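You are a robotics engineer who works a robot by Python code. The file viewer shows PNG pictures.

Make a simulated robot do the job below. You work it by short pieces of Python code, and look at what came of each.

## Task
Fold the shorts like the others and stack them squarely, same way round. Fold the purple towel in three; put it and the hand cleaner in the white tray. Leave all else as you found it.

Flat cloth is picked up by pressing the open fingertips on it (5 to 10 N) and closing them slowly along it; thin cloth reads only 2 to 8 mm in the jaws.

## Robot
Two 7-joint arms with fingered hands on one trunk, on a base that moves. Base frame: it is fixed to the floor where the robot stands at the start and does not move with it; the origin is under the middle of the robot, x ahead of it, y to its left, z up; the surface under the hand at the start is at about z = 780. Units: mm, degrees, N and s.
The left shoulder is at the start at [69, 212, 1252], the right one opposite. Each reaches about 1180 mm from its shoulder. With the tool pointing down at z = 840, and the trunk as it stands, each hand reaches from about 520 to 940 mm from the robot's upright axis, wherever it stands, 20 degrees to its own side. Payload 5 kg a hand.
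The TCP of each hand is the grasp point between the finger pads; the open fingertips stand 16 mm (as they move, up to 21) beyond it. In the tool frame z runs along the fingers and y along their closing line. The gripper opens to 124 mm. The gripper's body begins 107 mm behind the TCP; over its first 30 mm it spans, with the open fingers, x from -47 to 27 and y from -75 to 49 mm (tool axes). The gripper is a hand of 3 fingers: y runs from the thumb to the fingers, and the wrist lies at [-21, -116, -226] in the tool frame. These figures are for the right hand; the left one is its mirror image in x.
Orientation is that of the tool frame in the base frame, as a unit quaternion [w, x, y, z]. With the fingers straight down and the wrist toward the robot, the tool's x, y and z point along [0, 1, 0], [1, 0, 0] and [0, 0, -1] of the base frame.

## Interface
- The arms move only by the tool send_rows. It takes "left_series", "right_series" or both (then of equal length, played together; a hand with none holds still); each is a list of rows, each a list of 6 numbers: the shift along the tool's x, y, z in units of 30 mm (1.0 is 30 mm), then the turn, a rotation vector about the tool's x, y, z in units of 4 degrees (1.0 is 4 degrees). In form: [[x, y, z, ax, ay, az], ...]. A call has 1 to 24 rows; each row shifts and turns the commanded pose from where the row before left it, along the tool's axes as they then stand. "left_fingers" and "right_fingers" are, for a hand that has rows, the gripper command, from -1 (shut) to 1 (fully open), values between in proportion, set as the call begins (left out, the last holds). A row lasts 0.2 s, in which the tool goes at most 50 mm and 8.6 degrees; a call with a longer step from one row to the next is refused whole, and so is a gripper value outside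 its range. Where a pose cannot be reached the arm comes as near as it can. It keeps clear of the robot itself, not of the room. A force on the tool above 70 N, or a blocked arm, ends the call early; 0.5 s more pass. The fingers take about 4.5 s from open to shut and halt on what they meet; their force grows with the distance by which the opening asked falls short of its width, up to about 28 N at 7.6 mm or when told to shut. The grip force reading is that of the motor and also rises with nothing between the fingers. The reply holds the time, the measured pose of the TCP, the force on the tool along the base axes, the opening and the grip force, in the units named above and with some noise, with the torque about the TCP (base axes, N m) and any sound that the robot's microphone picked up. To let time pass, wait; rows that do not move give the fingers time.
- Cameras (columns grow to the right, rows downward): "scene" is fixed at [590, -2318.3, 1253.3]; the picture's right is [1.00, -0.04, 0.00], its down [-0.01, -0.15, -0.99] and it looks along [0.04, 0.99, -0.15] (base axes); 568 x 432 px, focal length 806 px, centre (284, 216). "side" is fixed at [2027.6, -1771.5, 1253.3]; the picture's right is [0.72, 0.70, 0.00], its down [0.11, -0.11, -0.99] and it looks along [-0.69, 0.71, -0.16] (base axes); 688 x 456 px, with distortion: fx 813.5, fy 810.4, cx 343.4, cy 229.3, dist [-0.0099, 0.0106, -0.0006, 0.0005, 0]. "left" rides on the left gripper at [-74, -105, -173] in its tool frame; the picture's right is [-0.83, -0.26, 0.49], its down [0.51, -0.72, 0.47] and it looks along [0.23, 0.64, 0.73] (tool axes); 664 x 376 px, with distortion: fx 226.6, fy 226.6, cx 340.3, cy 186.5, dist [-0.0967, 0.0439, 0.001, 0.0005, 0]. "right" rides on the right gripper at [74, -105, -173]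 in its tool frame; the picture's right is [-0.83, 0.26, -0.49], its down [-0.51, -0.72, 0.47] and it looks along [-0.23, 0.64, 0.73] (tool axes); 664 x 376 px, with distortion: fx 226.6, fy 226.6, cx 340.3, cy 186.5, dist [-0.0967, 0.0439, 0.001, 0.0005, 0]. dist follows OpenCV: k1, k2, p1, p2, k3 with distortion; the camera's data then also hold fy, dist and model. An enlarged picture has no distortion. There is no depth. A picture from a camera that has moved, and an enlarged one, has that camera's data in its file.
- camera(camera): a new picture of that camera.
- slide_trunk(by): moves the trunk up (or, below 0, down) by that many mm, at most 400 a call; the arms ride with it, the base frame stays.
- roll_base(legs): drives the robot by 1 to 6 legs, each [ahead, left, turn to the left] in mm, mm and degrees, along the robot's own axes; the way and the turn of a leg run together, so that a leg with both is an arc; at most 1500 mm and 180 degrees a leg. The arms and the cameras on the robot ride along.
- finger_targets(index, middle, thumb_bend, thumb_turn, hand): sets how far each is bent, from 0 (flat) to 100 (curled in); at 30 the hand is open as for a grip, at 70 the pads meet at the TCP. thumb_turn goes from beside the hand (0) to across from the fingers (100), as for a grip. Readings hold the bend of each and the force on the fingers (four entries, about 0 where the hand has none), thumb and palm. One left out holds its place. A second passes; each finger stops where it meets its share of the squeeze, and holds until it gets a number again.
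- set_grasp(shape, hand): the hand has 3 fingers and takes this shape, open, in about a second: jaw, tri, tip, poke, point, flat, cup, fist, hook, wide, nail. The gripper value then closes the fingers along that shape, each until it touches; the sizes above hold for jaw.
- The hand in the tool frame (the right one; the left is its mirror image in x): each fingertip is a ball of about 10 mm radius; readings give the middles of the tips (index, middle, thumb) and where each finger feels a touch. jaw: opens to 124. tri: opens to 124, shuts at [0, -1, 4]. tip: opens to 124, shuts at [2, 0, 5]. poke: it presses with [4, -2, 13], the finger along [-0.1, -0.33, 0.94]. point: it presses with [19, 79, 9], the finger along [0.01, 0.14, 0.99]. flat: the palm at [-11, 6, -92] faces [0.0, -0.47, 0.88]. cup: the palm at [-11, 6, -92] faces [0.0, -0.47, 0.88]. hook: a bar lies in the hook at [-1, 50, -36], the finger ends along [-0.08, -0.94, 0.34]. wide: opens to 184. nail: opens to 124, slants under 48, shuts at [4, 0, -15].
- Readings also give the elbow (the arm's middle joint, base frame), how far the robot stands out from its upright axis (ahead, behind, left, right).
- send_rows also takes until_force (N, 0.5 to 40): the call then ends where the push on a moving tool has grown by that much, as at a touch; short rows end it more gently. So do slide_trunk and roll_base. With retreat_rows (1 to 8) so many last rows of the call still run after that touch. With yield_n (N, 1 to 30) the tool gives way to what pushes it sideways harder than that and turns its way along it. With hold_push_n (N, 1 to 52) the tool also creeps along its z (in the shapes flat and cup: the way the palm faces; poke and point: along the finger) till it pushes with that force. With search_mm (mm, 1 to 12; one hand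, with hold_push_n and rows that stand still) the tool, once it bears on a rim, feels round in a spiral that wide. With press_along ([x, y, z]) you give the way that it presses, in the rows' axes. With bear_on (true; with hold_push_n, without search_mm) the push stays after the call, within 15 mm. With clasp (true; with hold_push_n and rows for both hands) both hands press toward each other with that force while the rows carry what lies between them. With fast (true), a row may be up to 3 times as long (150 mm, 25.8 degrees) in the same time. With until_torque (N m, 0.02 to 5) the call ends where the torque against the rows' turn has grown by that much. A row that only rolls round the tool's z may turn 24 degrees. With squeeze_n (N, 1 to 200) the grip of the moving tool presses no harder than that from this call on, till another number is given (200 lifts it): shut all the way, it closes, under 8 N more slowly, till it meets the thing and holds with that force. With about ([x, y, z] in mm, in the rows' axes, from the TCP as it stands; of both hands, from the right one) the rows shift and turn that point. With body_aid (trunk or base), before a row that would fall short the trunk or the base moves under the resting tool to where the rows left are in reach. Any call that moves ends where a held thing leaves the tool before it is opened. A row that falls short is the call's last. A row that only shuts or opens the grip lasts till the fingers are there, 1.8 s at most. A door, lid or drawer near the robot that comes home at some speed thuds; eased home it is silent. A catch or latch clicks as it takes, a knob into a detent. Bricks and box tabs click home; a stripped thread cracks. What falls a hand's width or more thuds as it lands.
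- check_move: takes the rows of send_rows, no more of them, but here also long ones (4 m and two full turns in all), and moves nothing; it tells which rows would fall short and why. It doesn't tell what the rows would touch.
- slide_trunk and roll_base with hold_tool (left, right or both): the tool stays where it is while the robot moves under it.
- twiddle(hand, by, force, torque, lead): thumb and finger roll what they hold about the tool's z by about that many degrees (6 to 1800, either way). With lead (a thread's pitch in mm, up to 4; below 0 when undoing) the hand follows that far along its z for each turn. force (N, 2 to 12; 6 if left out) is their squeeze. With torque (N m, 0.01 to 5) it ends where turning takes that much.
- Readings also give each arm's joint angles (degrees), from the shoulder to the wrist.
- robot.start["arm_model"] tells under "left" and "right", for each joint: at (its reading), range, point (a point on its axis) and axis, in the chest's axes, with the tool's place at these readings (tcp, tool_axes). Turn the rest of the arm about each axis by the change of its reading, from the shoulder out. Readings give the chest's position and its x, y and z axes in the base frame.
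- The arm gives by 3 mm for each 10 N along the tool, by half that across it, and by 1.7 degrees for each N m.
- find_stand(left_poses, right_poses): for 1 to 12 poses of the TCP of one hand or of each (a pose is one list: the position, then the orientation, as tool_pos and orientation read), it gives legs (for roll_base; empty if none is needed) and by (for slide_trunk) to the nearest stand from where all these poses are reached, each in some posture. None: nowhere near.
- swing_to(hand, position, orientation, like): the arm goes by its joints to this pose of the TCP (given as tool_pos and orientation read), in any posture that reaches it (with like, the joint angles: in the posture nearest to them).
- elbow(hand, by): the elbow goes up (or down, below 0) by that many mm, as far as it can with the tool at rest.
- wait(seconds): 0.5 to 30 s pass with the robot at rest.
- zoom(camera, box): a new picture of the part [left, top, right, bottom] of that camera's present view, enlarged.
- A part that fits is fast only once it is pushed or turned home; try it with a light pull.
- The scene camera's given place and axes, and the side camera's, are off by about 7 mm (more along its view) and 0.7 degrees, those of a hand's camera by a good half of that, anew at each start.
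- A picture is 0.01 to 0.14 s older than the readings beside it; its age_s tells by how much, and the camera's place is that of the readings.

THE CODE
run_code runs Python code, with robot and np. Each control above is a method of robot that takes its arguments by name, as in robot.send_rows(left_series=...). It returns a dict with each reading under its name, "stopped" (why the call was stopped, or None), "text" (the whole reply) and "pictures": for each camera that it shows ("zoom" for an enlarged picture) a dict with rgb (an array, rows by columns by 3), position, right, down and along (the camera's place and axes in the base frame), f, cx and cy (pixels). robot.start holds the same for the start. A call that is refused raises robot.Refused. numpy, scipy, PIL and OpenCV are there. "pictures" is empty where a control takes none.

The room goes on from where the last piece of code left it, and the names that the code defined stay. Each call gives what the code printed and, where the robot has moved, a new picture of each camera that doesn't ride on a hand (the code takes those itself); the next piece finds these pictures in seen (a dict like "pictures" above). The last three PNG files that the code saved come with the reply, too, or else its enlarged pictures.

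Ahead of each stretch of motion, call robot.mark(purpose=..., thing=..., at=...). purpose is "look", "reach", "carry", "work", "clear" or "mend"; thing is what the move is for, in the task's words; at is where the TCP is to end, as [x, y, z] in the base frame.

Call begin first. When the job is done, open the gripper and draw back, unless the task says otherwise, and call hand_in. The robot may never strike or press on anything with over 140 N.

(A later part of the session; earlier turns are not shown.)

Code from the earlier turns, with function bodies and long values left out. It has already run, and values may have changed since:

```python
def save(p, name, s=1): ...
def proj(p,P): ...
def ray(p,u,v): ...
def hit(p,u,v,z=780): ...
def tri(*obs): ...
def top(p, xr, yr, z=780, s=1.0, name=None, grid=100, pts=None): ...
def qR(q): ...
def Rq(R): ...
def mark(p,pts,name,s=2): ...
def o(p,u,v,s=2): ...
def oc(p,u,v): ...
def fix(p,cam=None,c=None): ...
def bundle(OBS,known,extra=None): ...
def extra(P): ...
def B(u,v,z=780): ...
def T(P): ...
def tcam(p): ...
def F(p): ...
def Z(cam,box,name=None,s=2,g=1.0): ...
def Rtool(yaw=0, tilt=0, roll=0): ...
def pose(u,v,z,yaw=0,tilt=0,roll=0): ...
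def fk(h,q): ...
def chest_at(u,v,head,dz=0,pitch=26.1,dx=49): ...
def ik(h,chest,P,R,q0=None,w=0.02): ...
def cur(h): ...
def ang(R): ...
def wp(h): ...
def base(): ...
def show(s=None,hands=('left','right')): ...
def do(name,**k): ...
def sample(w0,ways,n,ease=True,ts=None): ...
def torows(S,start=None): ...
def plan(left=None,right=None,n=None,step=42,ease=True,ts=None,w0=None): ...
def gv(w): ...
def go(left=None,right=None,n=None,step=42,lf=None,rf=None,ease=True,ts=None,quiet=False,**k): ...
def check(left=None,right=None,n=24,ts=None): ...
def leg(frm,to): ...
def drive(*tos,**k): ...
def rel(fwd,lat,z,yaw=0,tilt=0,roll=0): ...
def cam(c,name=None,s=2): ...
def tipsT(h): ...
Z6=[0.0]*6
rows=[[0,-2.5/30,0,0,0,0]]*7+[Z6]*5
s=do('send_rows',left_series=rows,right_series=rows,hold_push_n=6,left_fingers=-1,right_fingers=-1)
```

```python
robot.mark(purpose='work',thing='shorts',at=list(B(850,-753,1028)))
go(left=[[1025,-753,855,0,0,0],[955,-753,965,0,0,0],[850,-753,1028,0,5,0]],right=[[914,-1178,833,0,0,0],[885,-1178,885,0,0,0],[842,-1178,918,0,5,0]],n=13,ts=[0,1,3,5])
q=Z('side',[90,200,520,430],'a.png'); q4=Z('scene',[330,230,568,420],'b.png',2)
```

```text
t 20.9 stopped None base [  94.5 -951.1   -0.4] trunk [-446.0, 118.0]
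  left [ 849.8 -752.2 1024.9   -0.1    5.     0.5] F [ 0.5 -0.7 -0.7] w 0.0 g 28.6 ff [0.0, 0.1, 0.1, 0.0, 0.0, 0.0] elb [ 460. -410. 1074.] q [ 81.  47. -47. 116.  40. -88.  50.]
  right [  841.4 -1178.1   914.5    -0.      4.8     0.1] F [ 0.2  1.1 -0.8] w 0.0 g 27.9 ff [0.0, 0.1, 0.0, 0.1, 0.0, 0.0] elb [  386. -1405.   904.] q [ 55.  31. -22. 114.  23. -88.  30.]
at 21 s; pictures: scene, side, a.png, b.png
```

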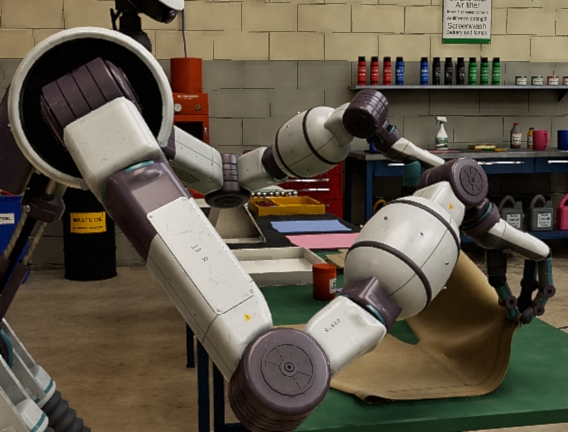

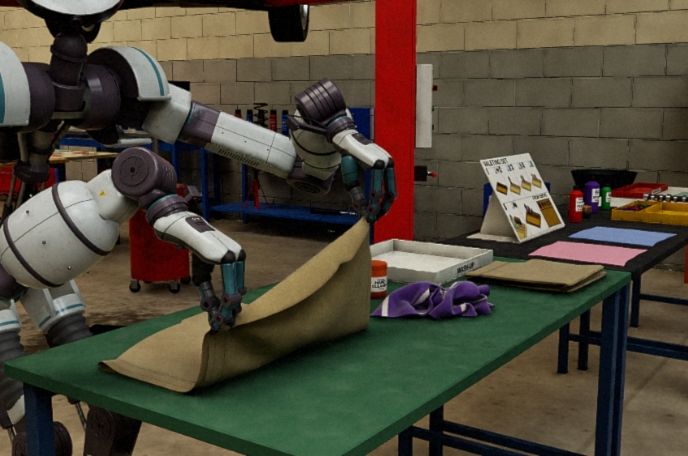

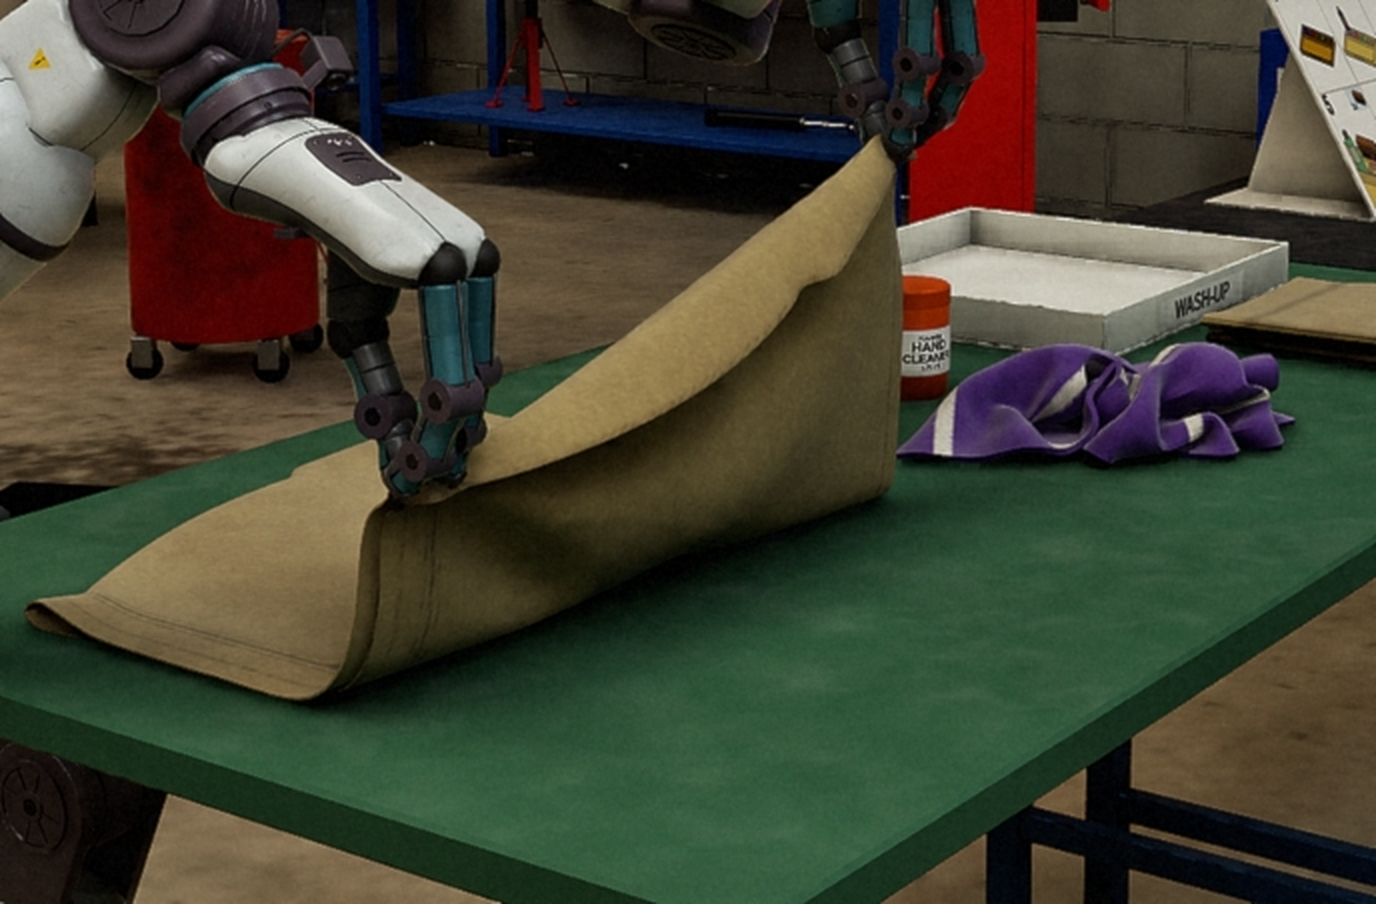

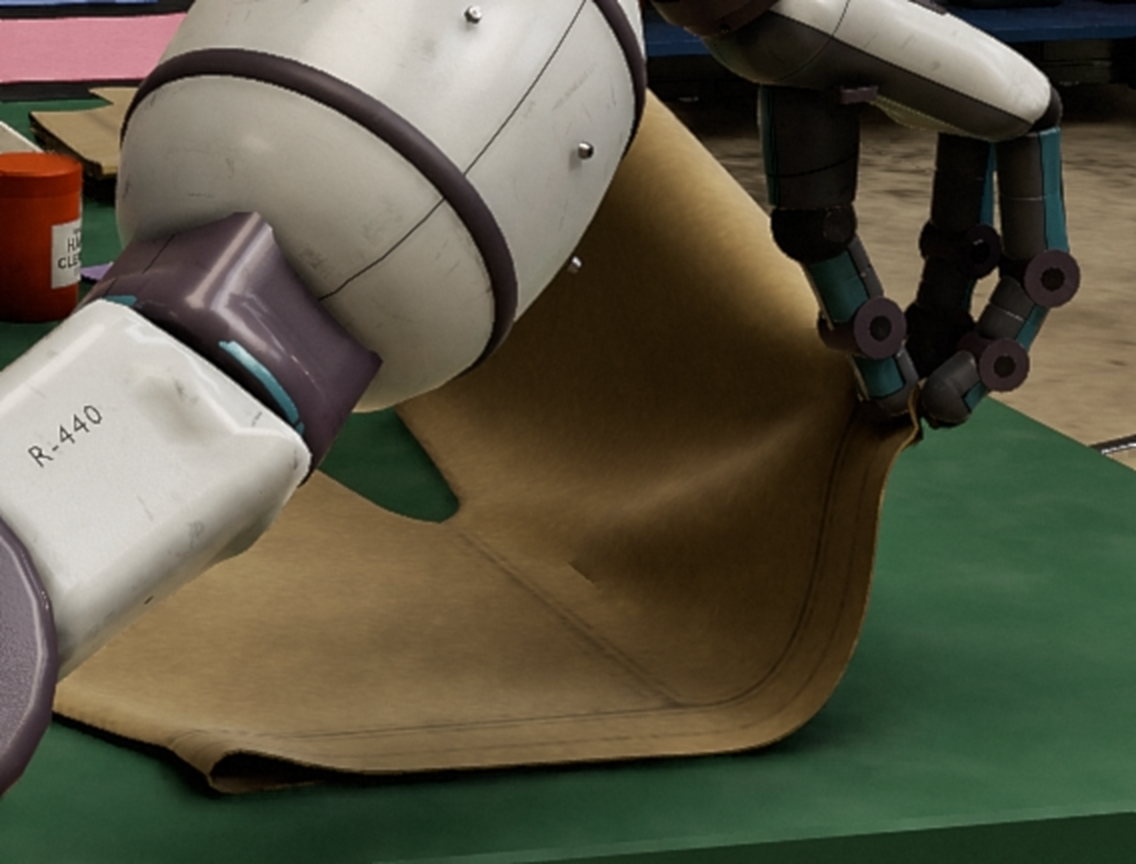

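```python
robot.mark(purpose='work',thing='shorts',at=list(B(535,-753,870)))
b=base(); drive((b[0]-160,b[1],b[2]))
L=[[600,-753,965,0,25,0],[535,-753,870,0,40,0]]; Rr=[[648,-1177,885,0,25,0],[625,-1176,845,0,40,0]]
print(check(left=L,right=Rr,n=10,ts=[0,1,2]))
go(left=L,right=Rr,n=11,ts=[0,1,2])
q=Z('side',[60,230,400,430],'a.png'); q4=Z('scene',[200,250,500,420],'b.png',2)
```

```text
t 23.5 stopped None base [ -67.9 -955.8   -0.7] trunk [-446.0, 117.0]
  left [ 690.7 -755.8 1024.1   -0.2    5.1    0.3] F [ 0.6 -0.9 -0.6] w 0.0 g 27.9 ff [0.0, 0.0, 0.0, 0.1, 0.1, 0.0] elb [ 301. -412. 1073.] q [ 80.  47. -46. 116.  40. -87.  50.]
  right [  680.5 -1180.9   913.5    -0.3     4.7     0.1] F [ 0.   1.4 -0.8] w 0.0 g 28.0 ff [0.0, 0.0, 0.0, 0.0, 0.0, 0.0] elb [  223. -1407.   904.] q [ 55.  31. -22. 114.  23. -88.  30.]
every row is in reach
left fingertips at the last pose, as now bent (base frame): [[666.0, -656.0, 871.0], [657.0, -631.0, 868.0], [650.0, -651.0, 860.0]]
right fingertips at the last pose, as now bent (base frame): [[825.0, -1037.0, 846.0], [828.0, -1064.0, 844.0], [813.0, -1051.0, 836.0]]
t 26.3 stopped None base [ -68.  -955.8   -0.7] trunk [-446.0, 117.0]
  left [ 533.4 -753.1  870.4   -0.2   40.2    0.1] F [ 2.9 -0.1  0.6] w 0.0 g 28.0 ff [0.0, 0.0, 0.1, 0.0, 0.0, 0.0] elb [  90. -342. 1003.] q [ 40.  60. -53. 136. -32. -65.  85.]
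  right [  623.4 -1175.6   845.8     0.2    40.     -0.1] F [-0.1  0.6  0. ] w 0.0 g 28.3 ff [0.0, 0.0, 0.1, 0.0, 0.1, 0.0] elb [    8. -1392.   830.] q [ 23.  29. -16. 124. -15. -43.  42.]
at 26 s; pictures: scene, side, a.png, b.png
```

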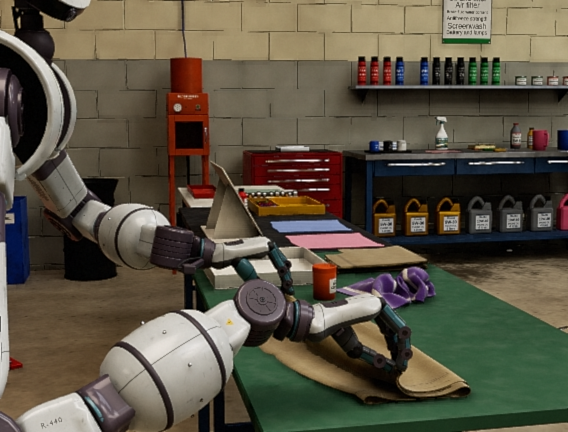

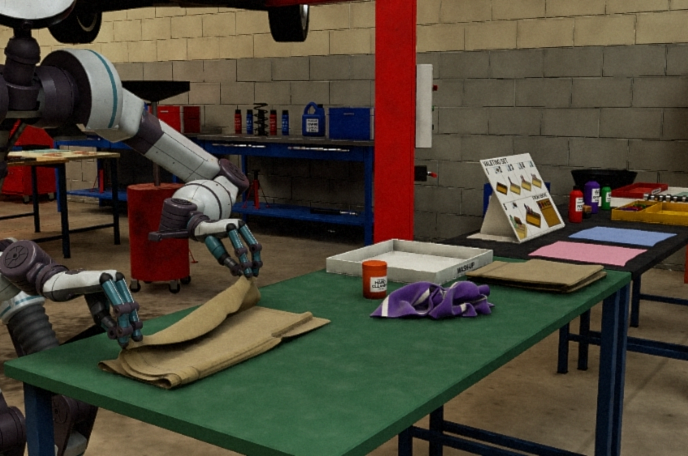

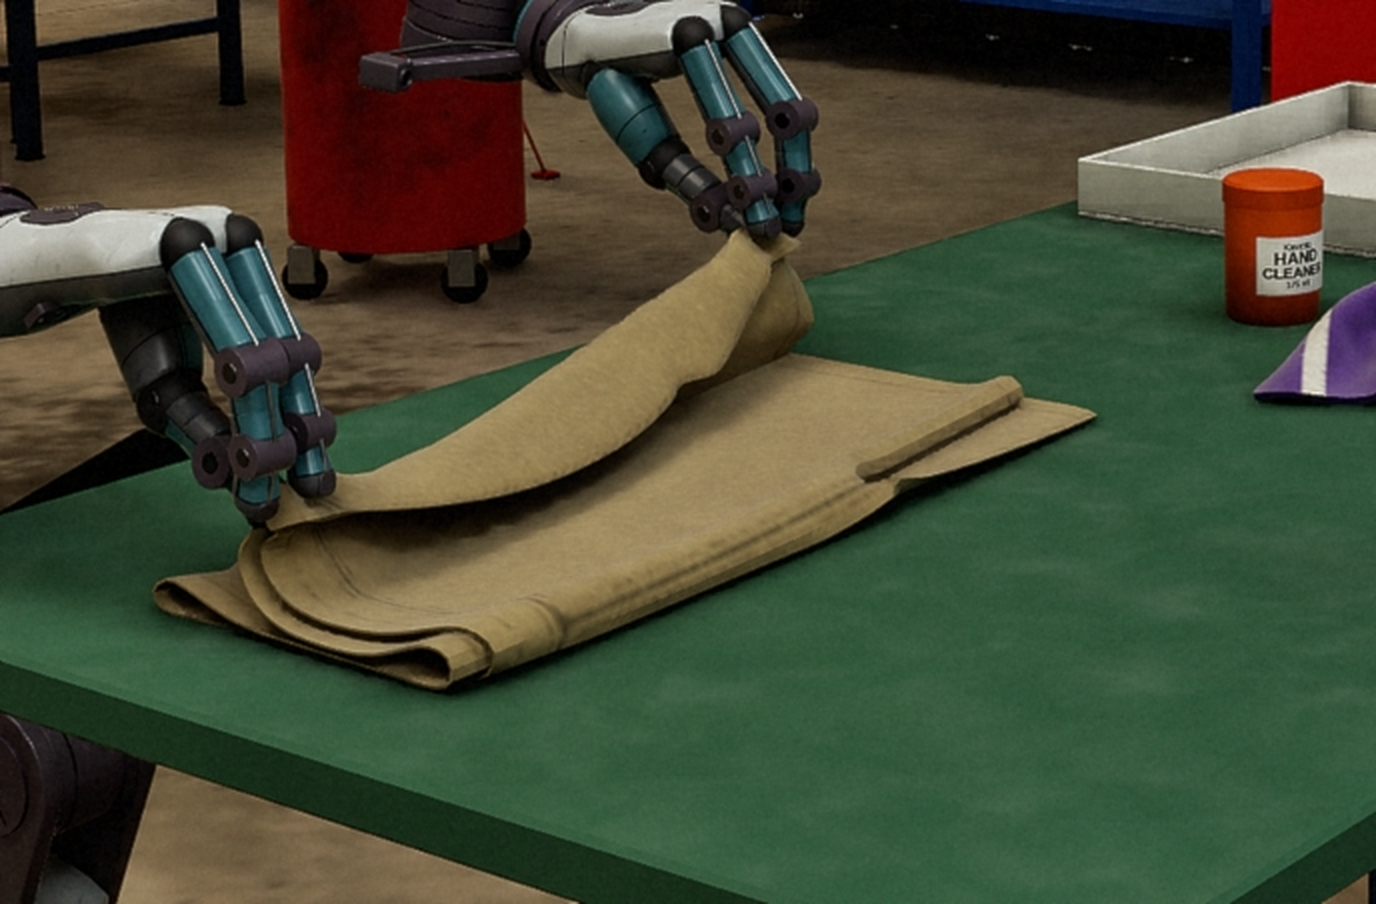

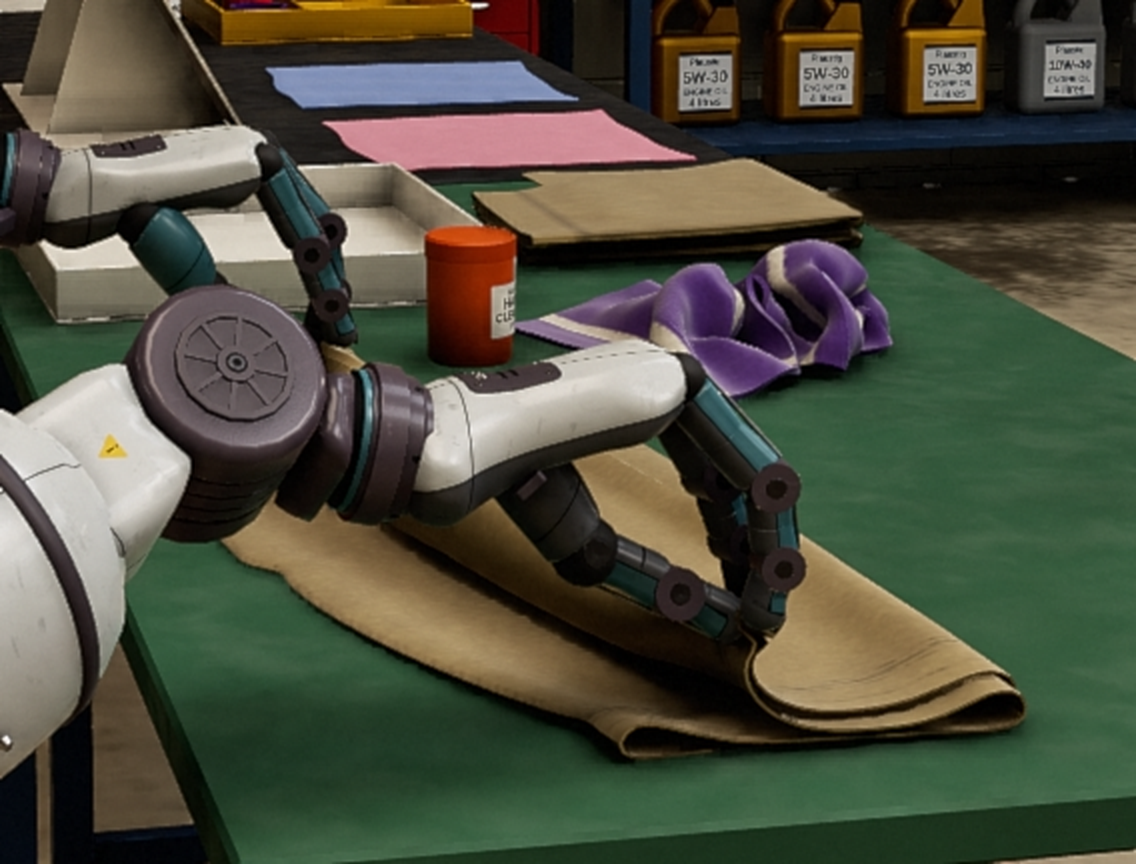

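```python
top(F(q),(400,900),(-1260,-660),z=790,s=2,grid=50,name='a.png')
pl=cam('left','b.png'); pr=cam('right','c.png')
for nm,uv,z in [('low inner',(1097,415),784),('up inner',(1020,385),795),('crotch up',(860,468),795),('crotch low',(895,487),786),('fold waist',(492,665),790),('near waist',(155,595),790)]:
    print(nm,hit(F(q),uv[0]/2,uv[1]/2,z).round())
```

```text
low inner [ 736. -723.  784.]
up inner [ 692. -730.  795.]
crotch up [ 716. -895.  795.]
crotch low [ 731. -887.  786.]
fold waist [  755. -1181.   790.]
near waist [  571. -1198.   790.]
at 26 s; pictures: a.png, b.png, c.png
```

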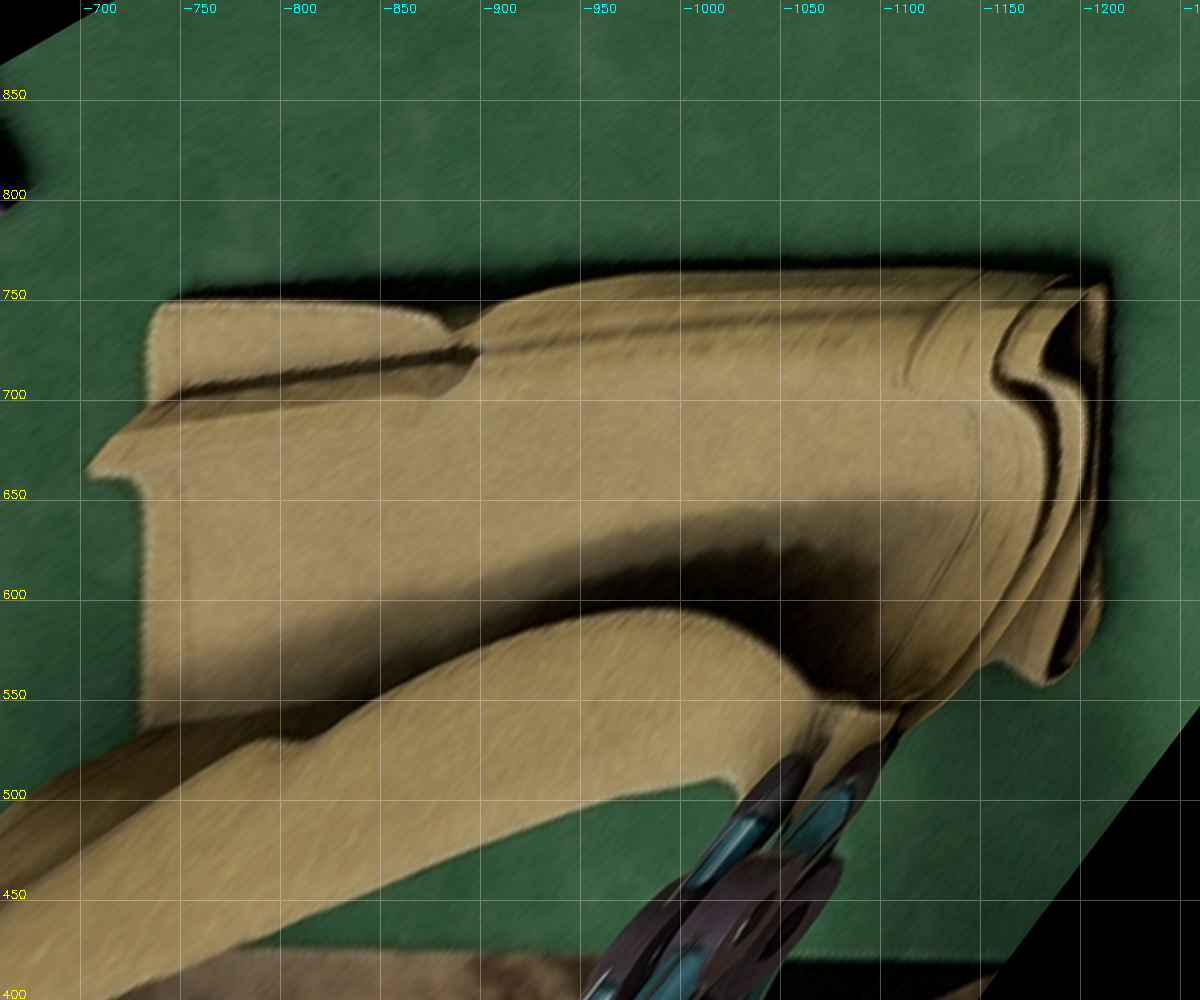

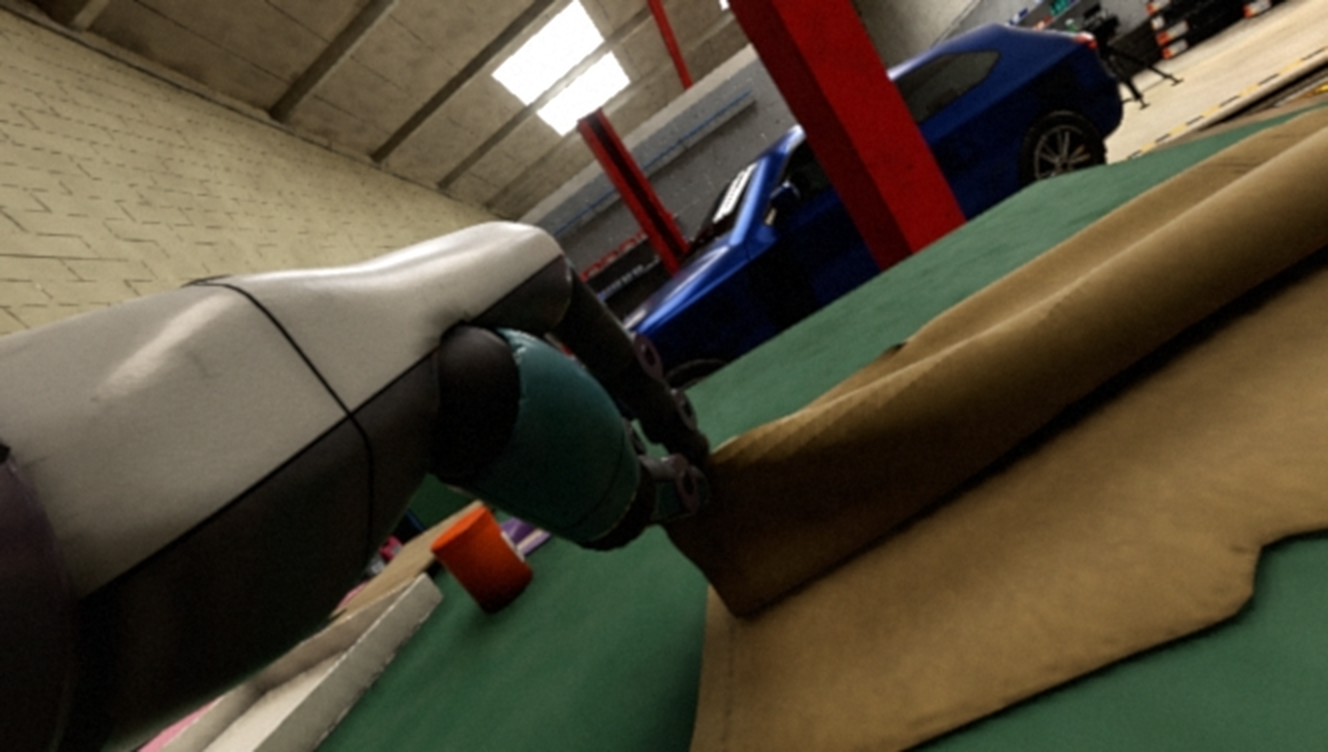

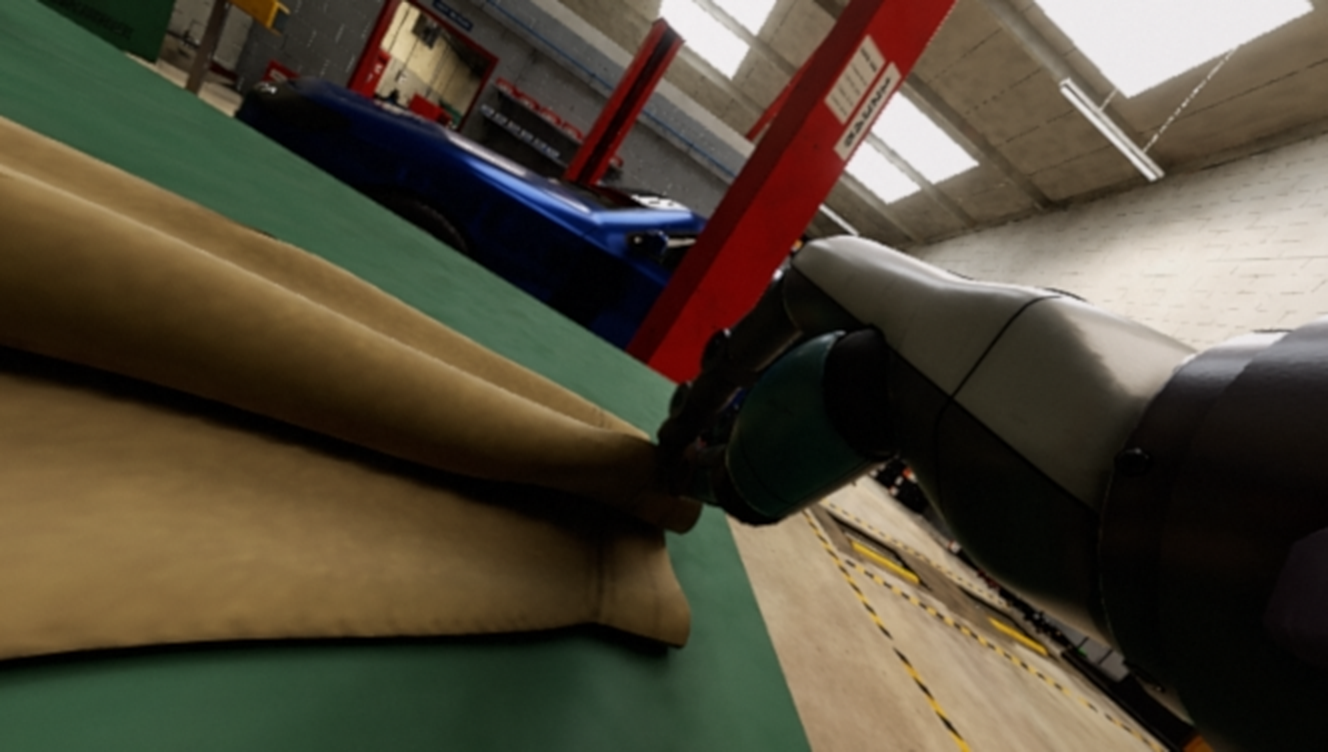

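```python
q=Z('side',[230,270,340,345],'a.png',2,0.7); q2=Z('side',[110,330,210,400],'b.png',2,0.7); q3=Z('left',[300,200,440,340],'c.png',2,0.6)
```

```text
at 26 s; pictures: a.png, b.png, c.png
```

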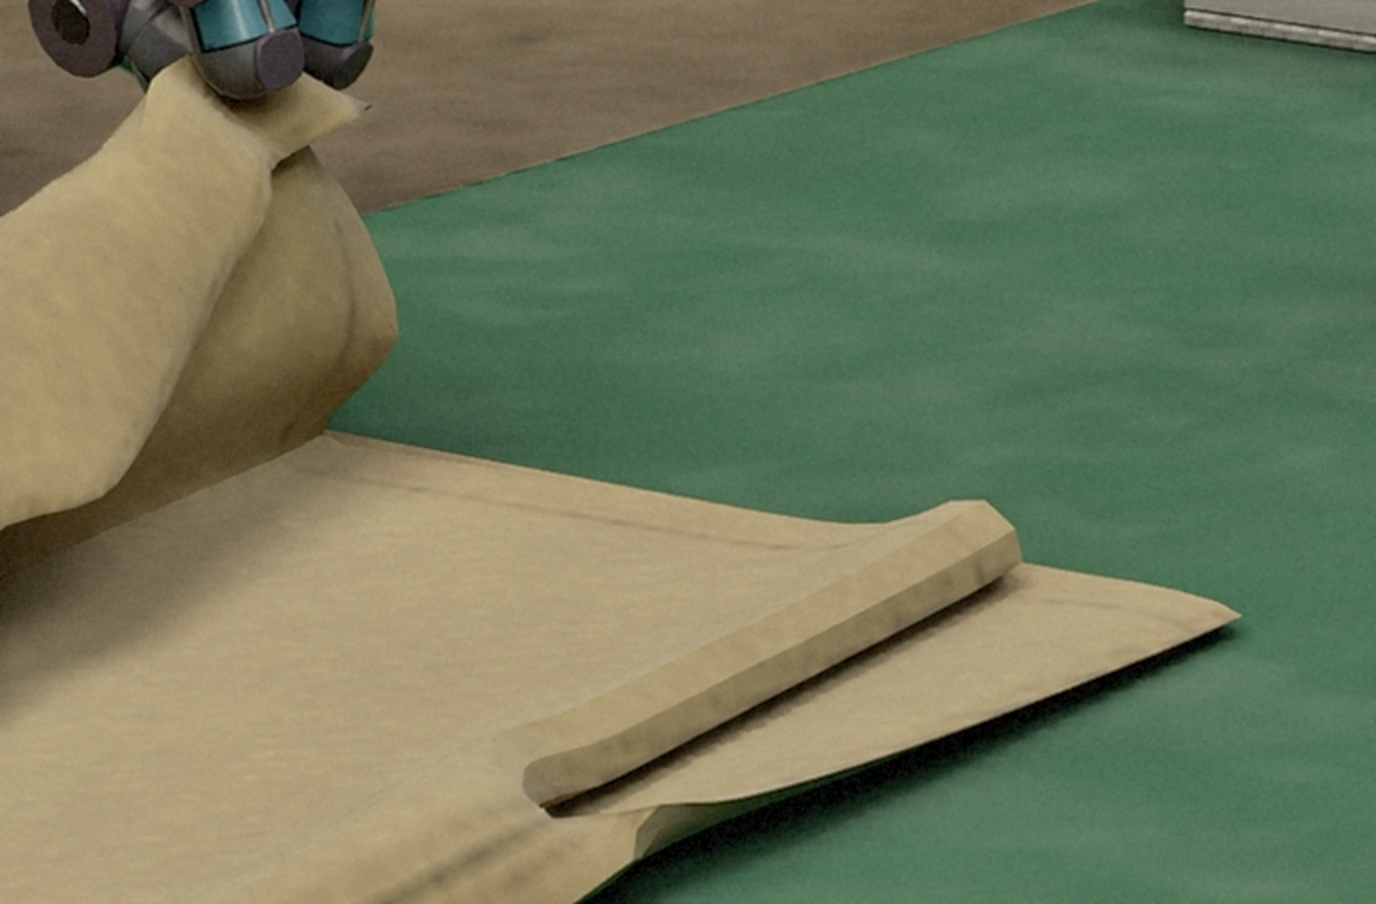

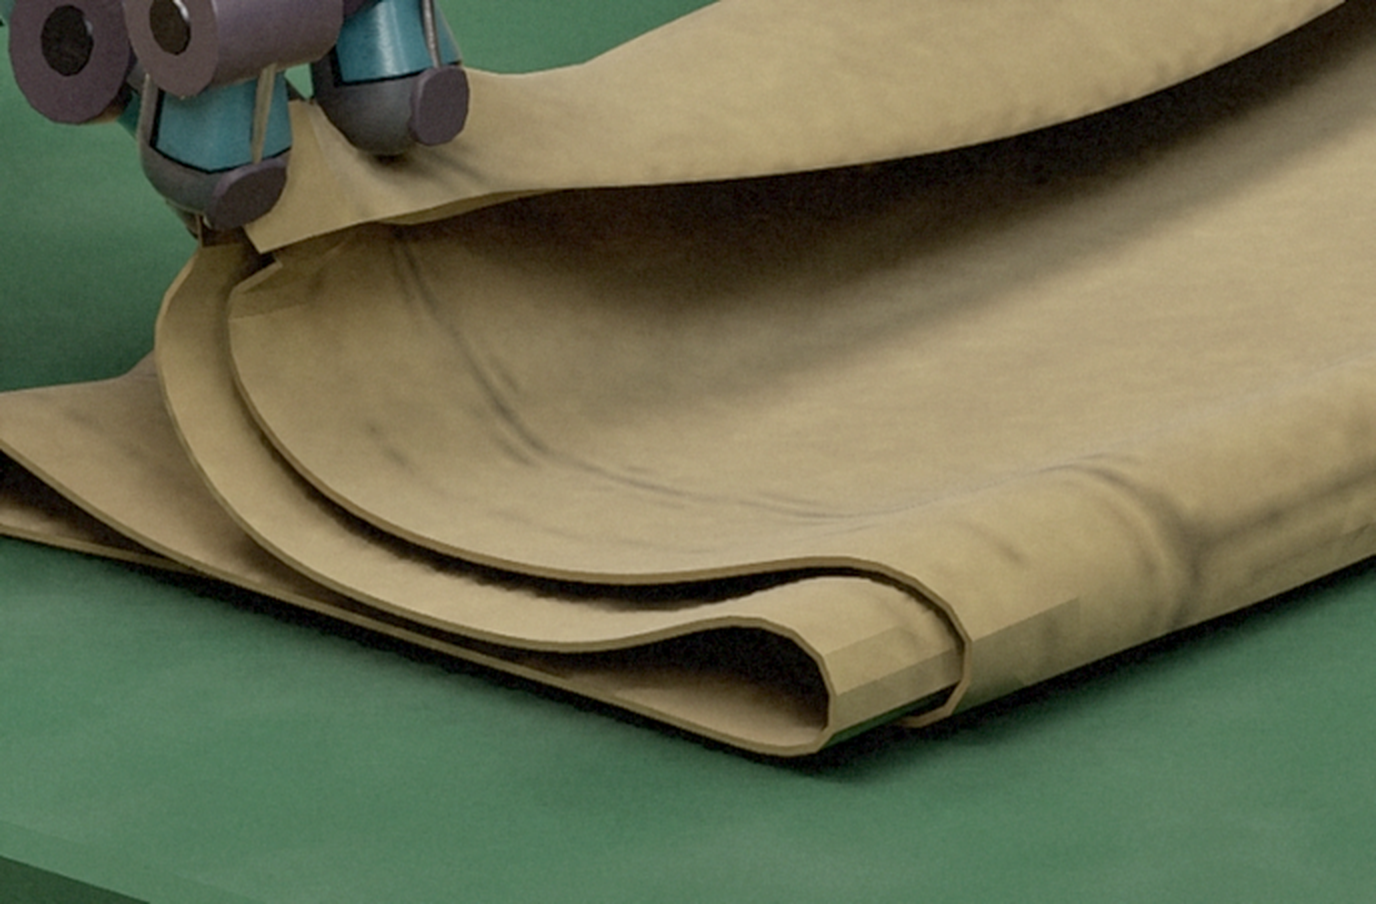

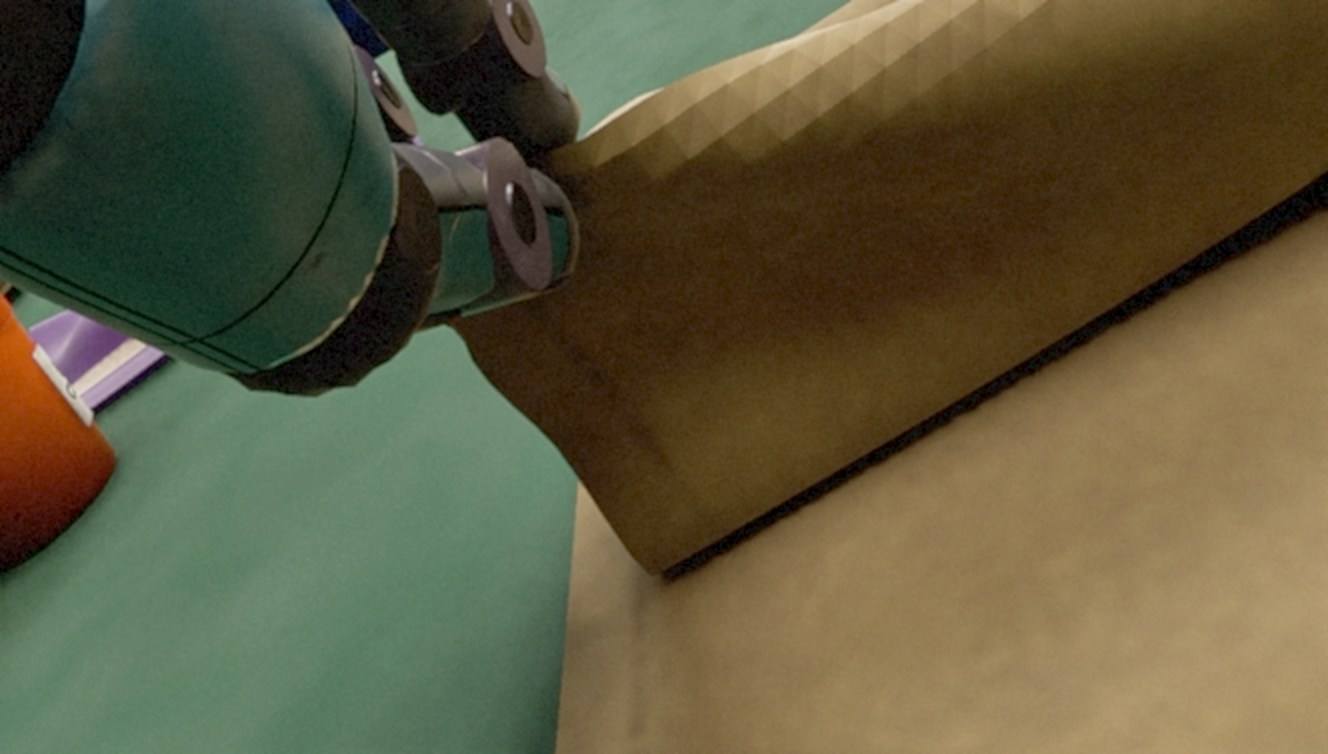

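```python
robot.mark(purpose='mend',thing='shorts',at=list(B(757,-753,1056)))
go(left=[[600,-753,935,0,35,0],[700,-753,1018,0,25,0],[757,-753,1056,0,20,0]],right=[[660,-1177,872,0,35,0],[720,-1177,914,0,25,0],[755,-1177,938,0,20,0]],n=12,ts=[0,1,2.3,3.1])
q=Z('side',[60,180,400,430],'a.png',2,0.8); q4=Z('scene',[200,200,520,420],'b.png',2,0.8); pr=cam('right','c.png')
```

```text
t 30.0 stopped None base [ -68.  -955.8   -0.7] trunk [-446.0, 117.0]
  left [ 758.9 -751.9 1055.3    0.3   19.8   -0.1] F [ 1.4 -1.2 -0.4] w 0.0 g 28.0 ff [0.0, 0.0, 0.0, 0.0, 0.1, 0.0] elb [ 304. -416. 1071.] q [ 80.  47. -47. 113.  28. -76.  51.]
  right [  755.4 -1178.1   938.     -0.5    20.2    -0.1] F [0.5 1.3 0.2] w 0.0 g 27.9 ff [0.0, 0.1, 0.0, 0.1, 0.1, 0.0] elb [  231. -1395.   901.] q [ 55.  30. -23. 110.  14. -72.  30.]
at 31 s; pictures: scene, side, a.png, b.png, c.png
```

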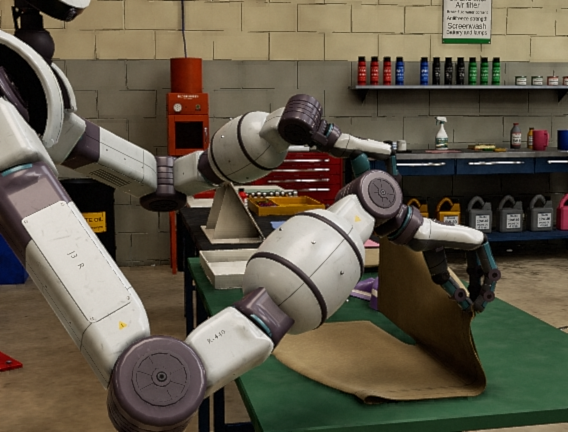

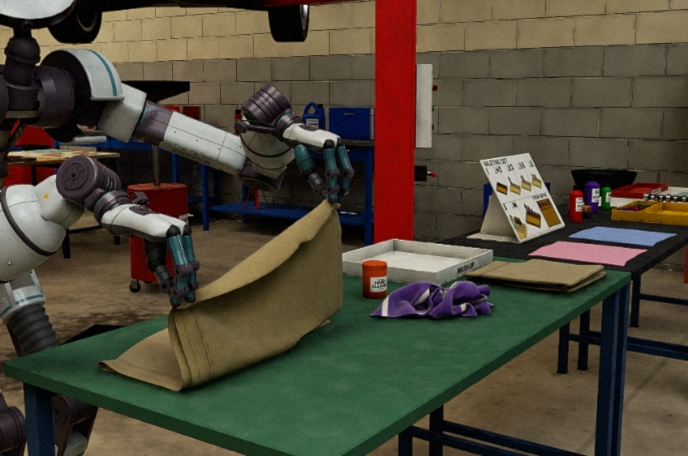

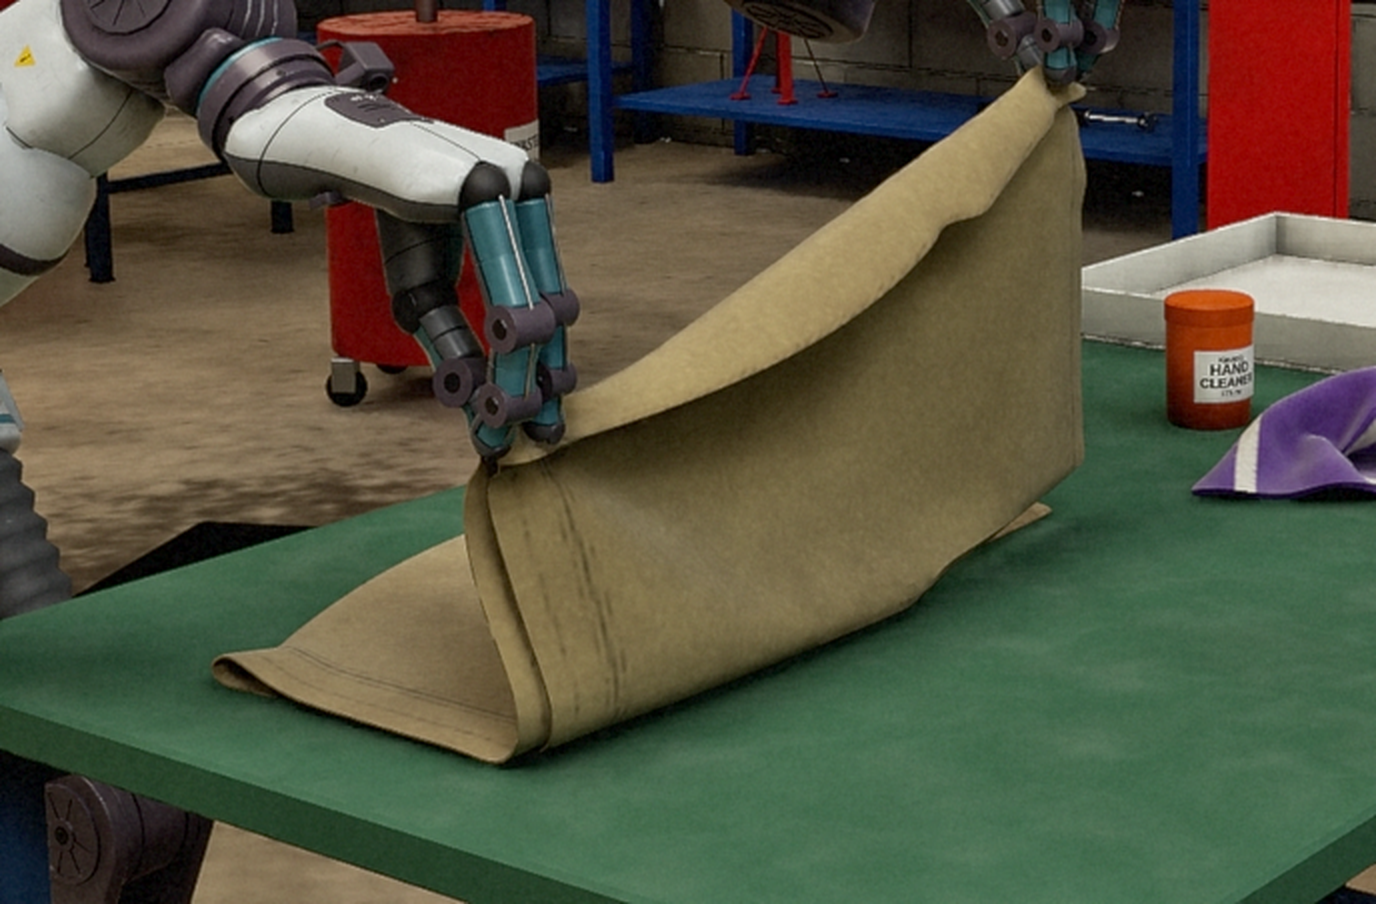

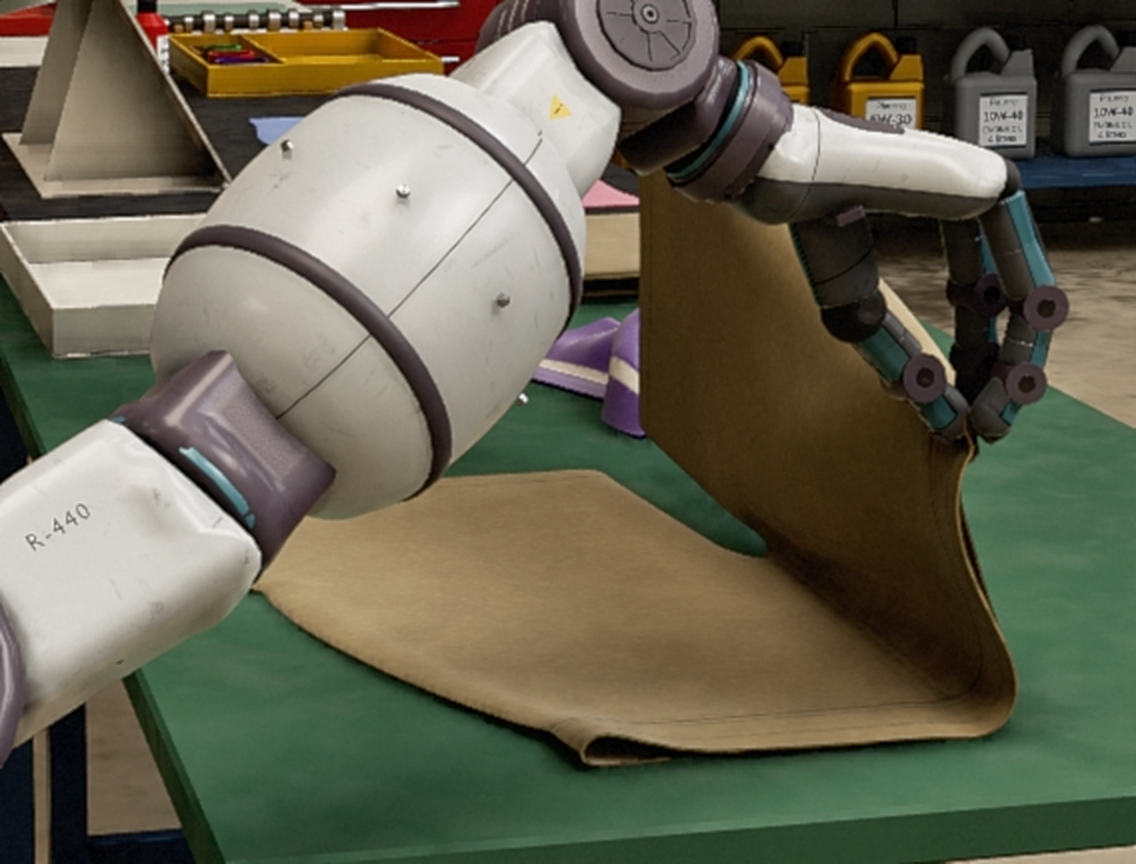

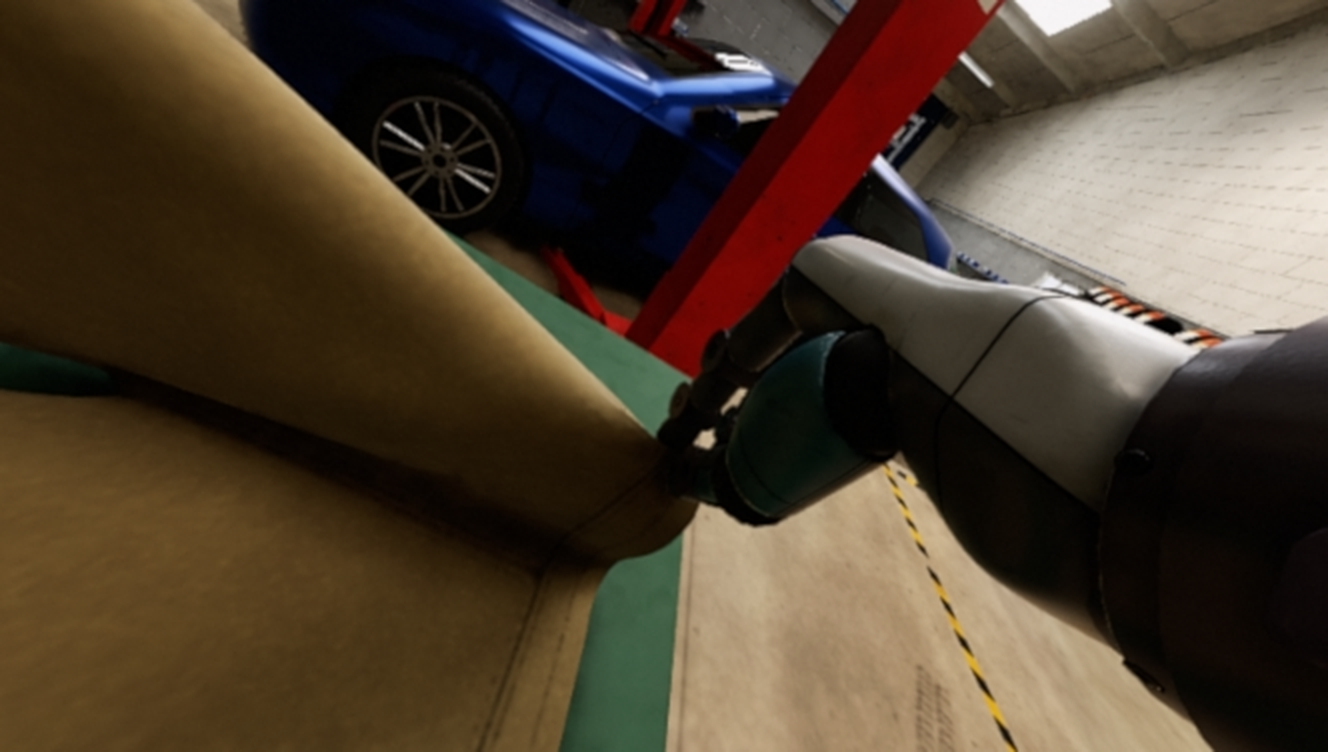

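```python
print(tri((F(q),1083/2,462/2),(F(q4),641/2,432/2)), hit(F(q),1050/2,511/2,784), hit(F(q),213/2,670/2,789))
robot.mark(purpose='work',thing='shorts',at=list(B(500,-753,822)))
L=[[738,-753,1030,0,22,0],[700,-753,998,0,26,0],[600,-753,908,0,35,0],[530,-753,846,0,40,0],[500,-753,824,0,40,0]]
Rr=[[745,-1177,929,0,22,0],[722,-1177,910,0,26,0],[665,-1177,862,0,35,0],[630,-1177,834,0,40,0],[614,-1177,824,0,40,0]]
ts=[0,0.5,1.1,2.6,3.6,4]
print(check(left=L,right=Rr,n=18,ts=ts))
go(left=L,right=Rr,n=20,ts=ts)
q=Z('side',[60,250,360,430],'a.png',2,0.8); q4=Z('scene',[200,250,500,420],'b.png',2,0.8); pl=cam('left','c.png')
```

```text
(array([ 757.6538175 , -723.57460165,  812.21291552]), [3.4, 3.4]) [ 737.16905585 -727.22739532  784.        ] [  568.99865262 -1197.0276238    789.        ]
every row is in reach
left fingertips at the last pose, as now bent (base frame): [[632.0, -662.0, 823.0], [622.0, -637.0, 821.0], [616.0, -657.0, 813.0]]
right fingertips at the last pose, as now bent (base frame): [[816.0, -1040.0, 825.0], [818.0, -1067.0, 823.0], [804.0, -1054.0, 816.0]]
t 35.9 stopped None base [ -68.  -955.8   -0.7] trunk [-446.0, 117.0]
  left [ 500.1 -752.1  823.8   -0.3   39.9    0.3] F [ 3.3 -1.   0.6] w 0.0 g 27.9 ff [0.0, 0.0, 0.0, 0.1, 0.0, 0.0] elb [  62. -343.  993.] q [ 33.  60. -54. 135. -41. -64.  90.]
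  right [  613.4 -1176.6   824.3     0.4    39.8     0.1] F [-0.2  1.2  0.1] w 0.0 g 27.8 ff [0.0, 0.0, 0.0, 0.1, 0.0, 0.0] elb [  -10. -1386.   827.] q [ 21.  28. -15. 123. -17. -40.  43.]
at 36 s; pictures: scene, side, a.png, b.png, c.png
```

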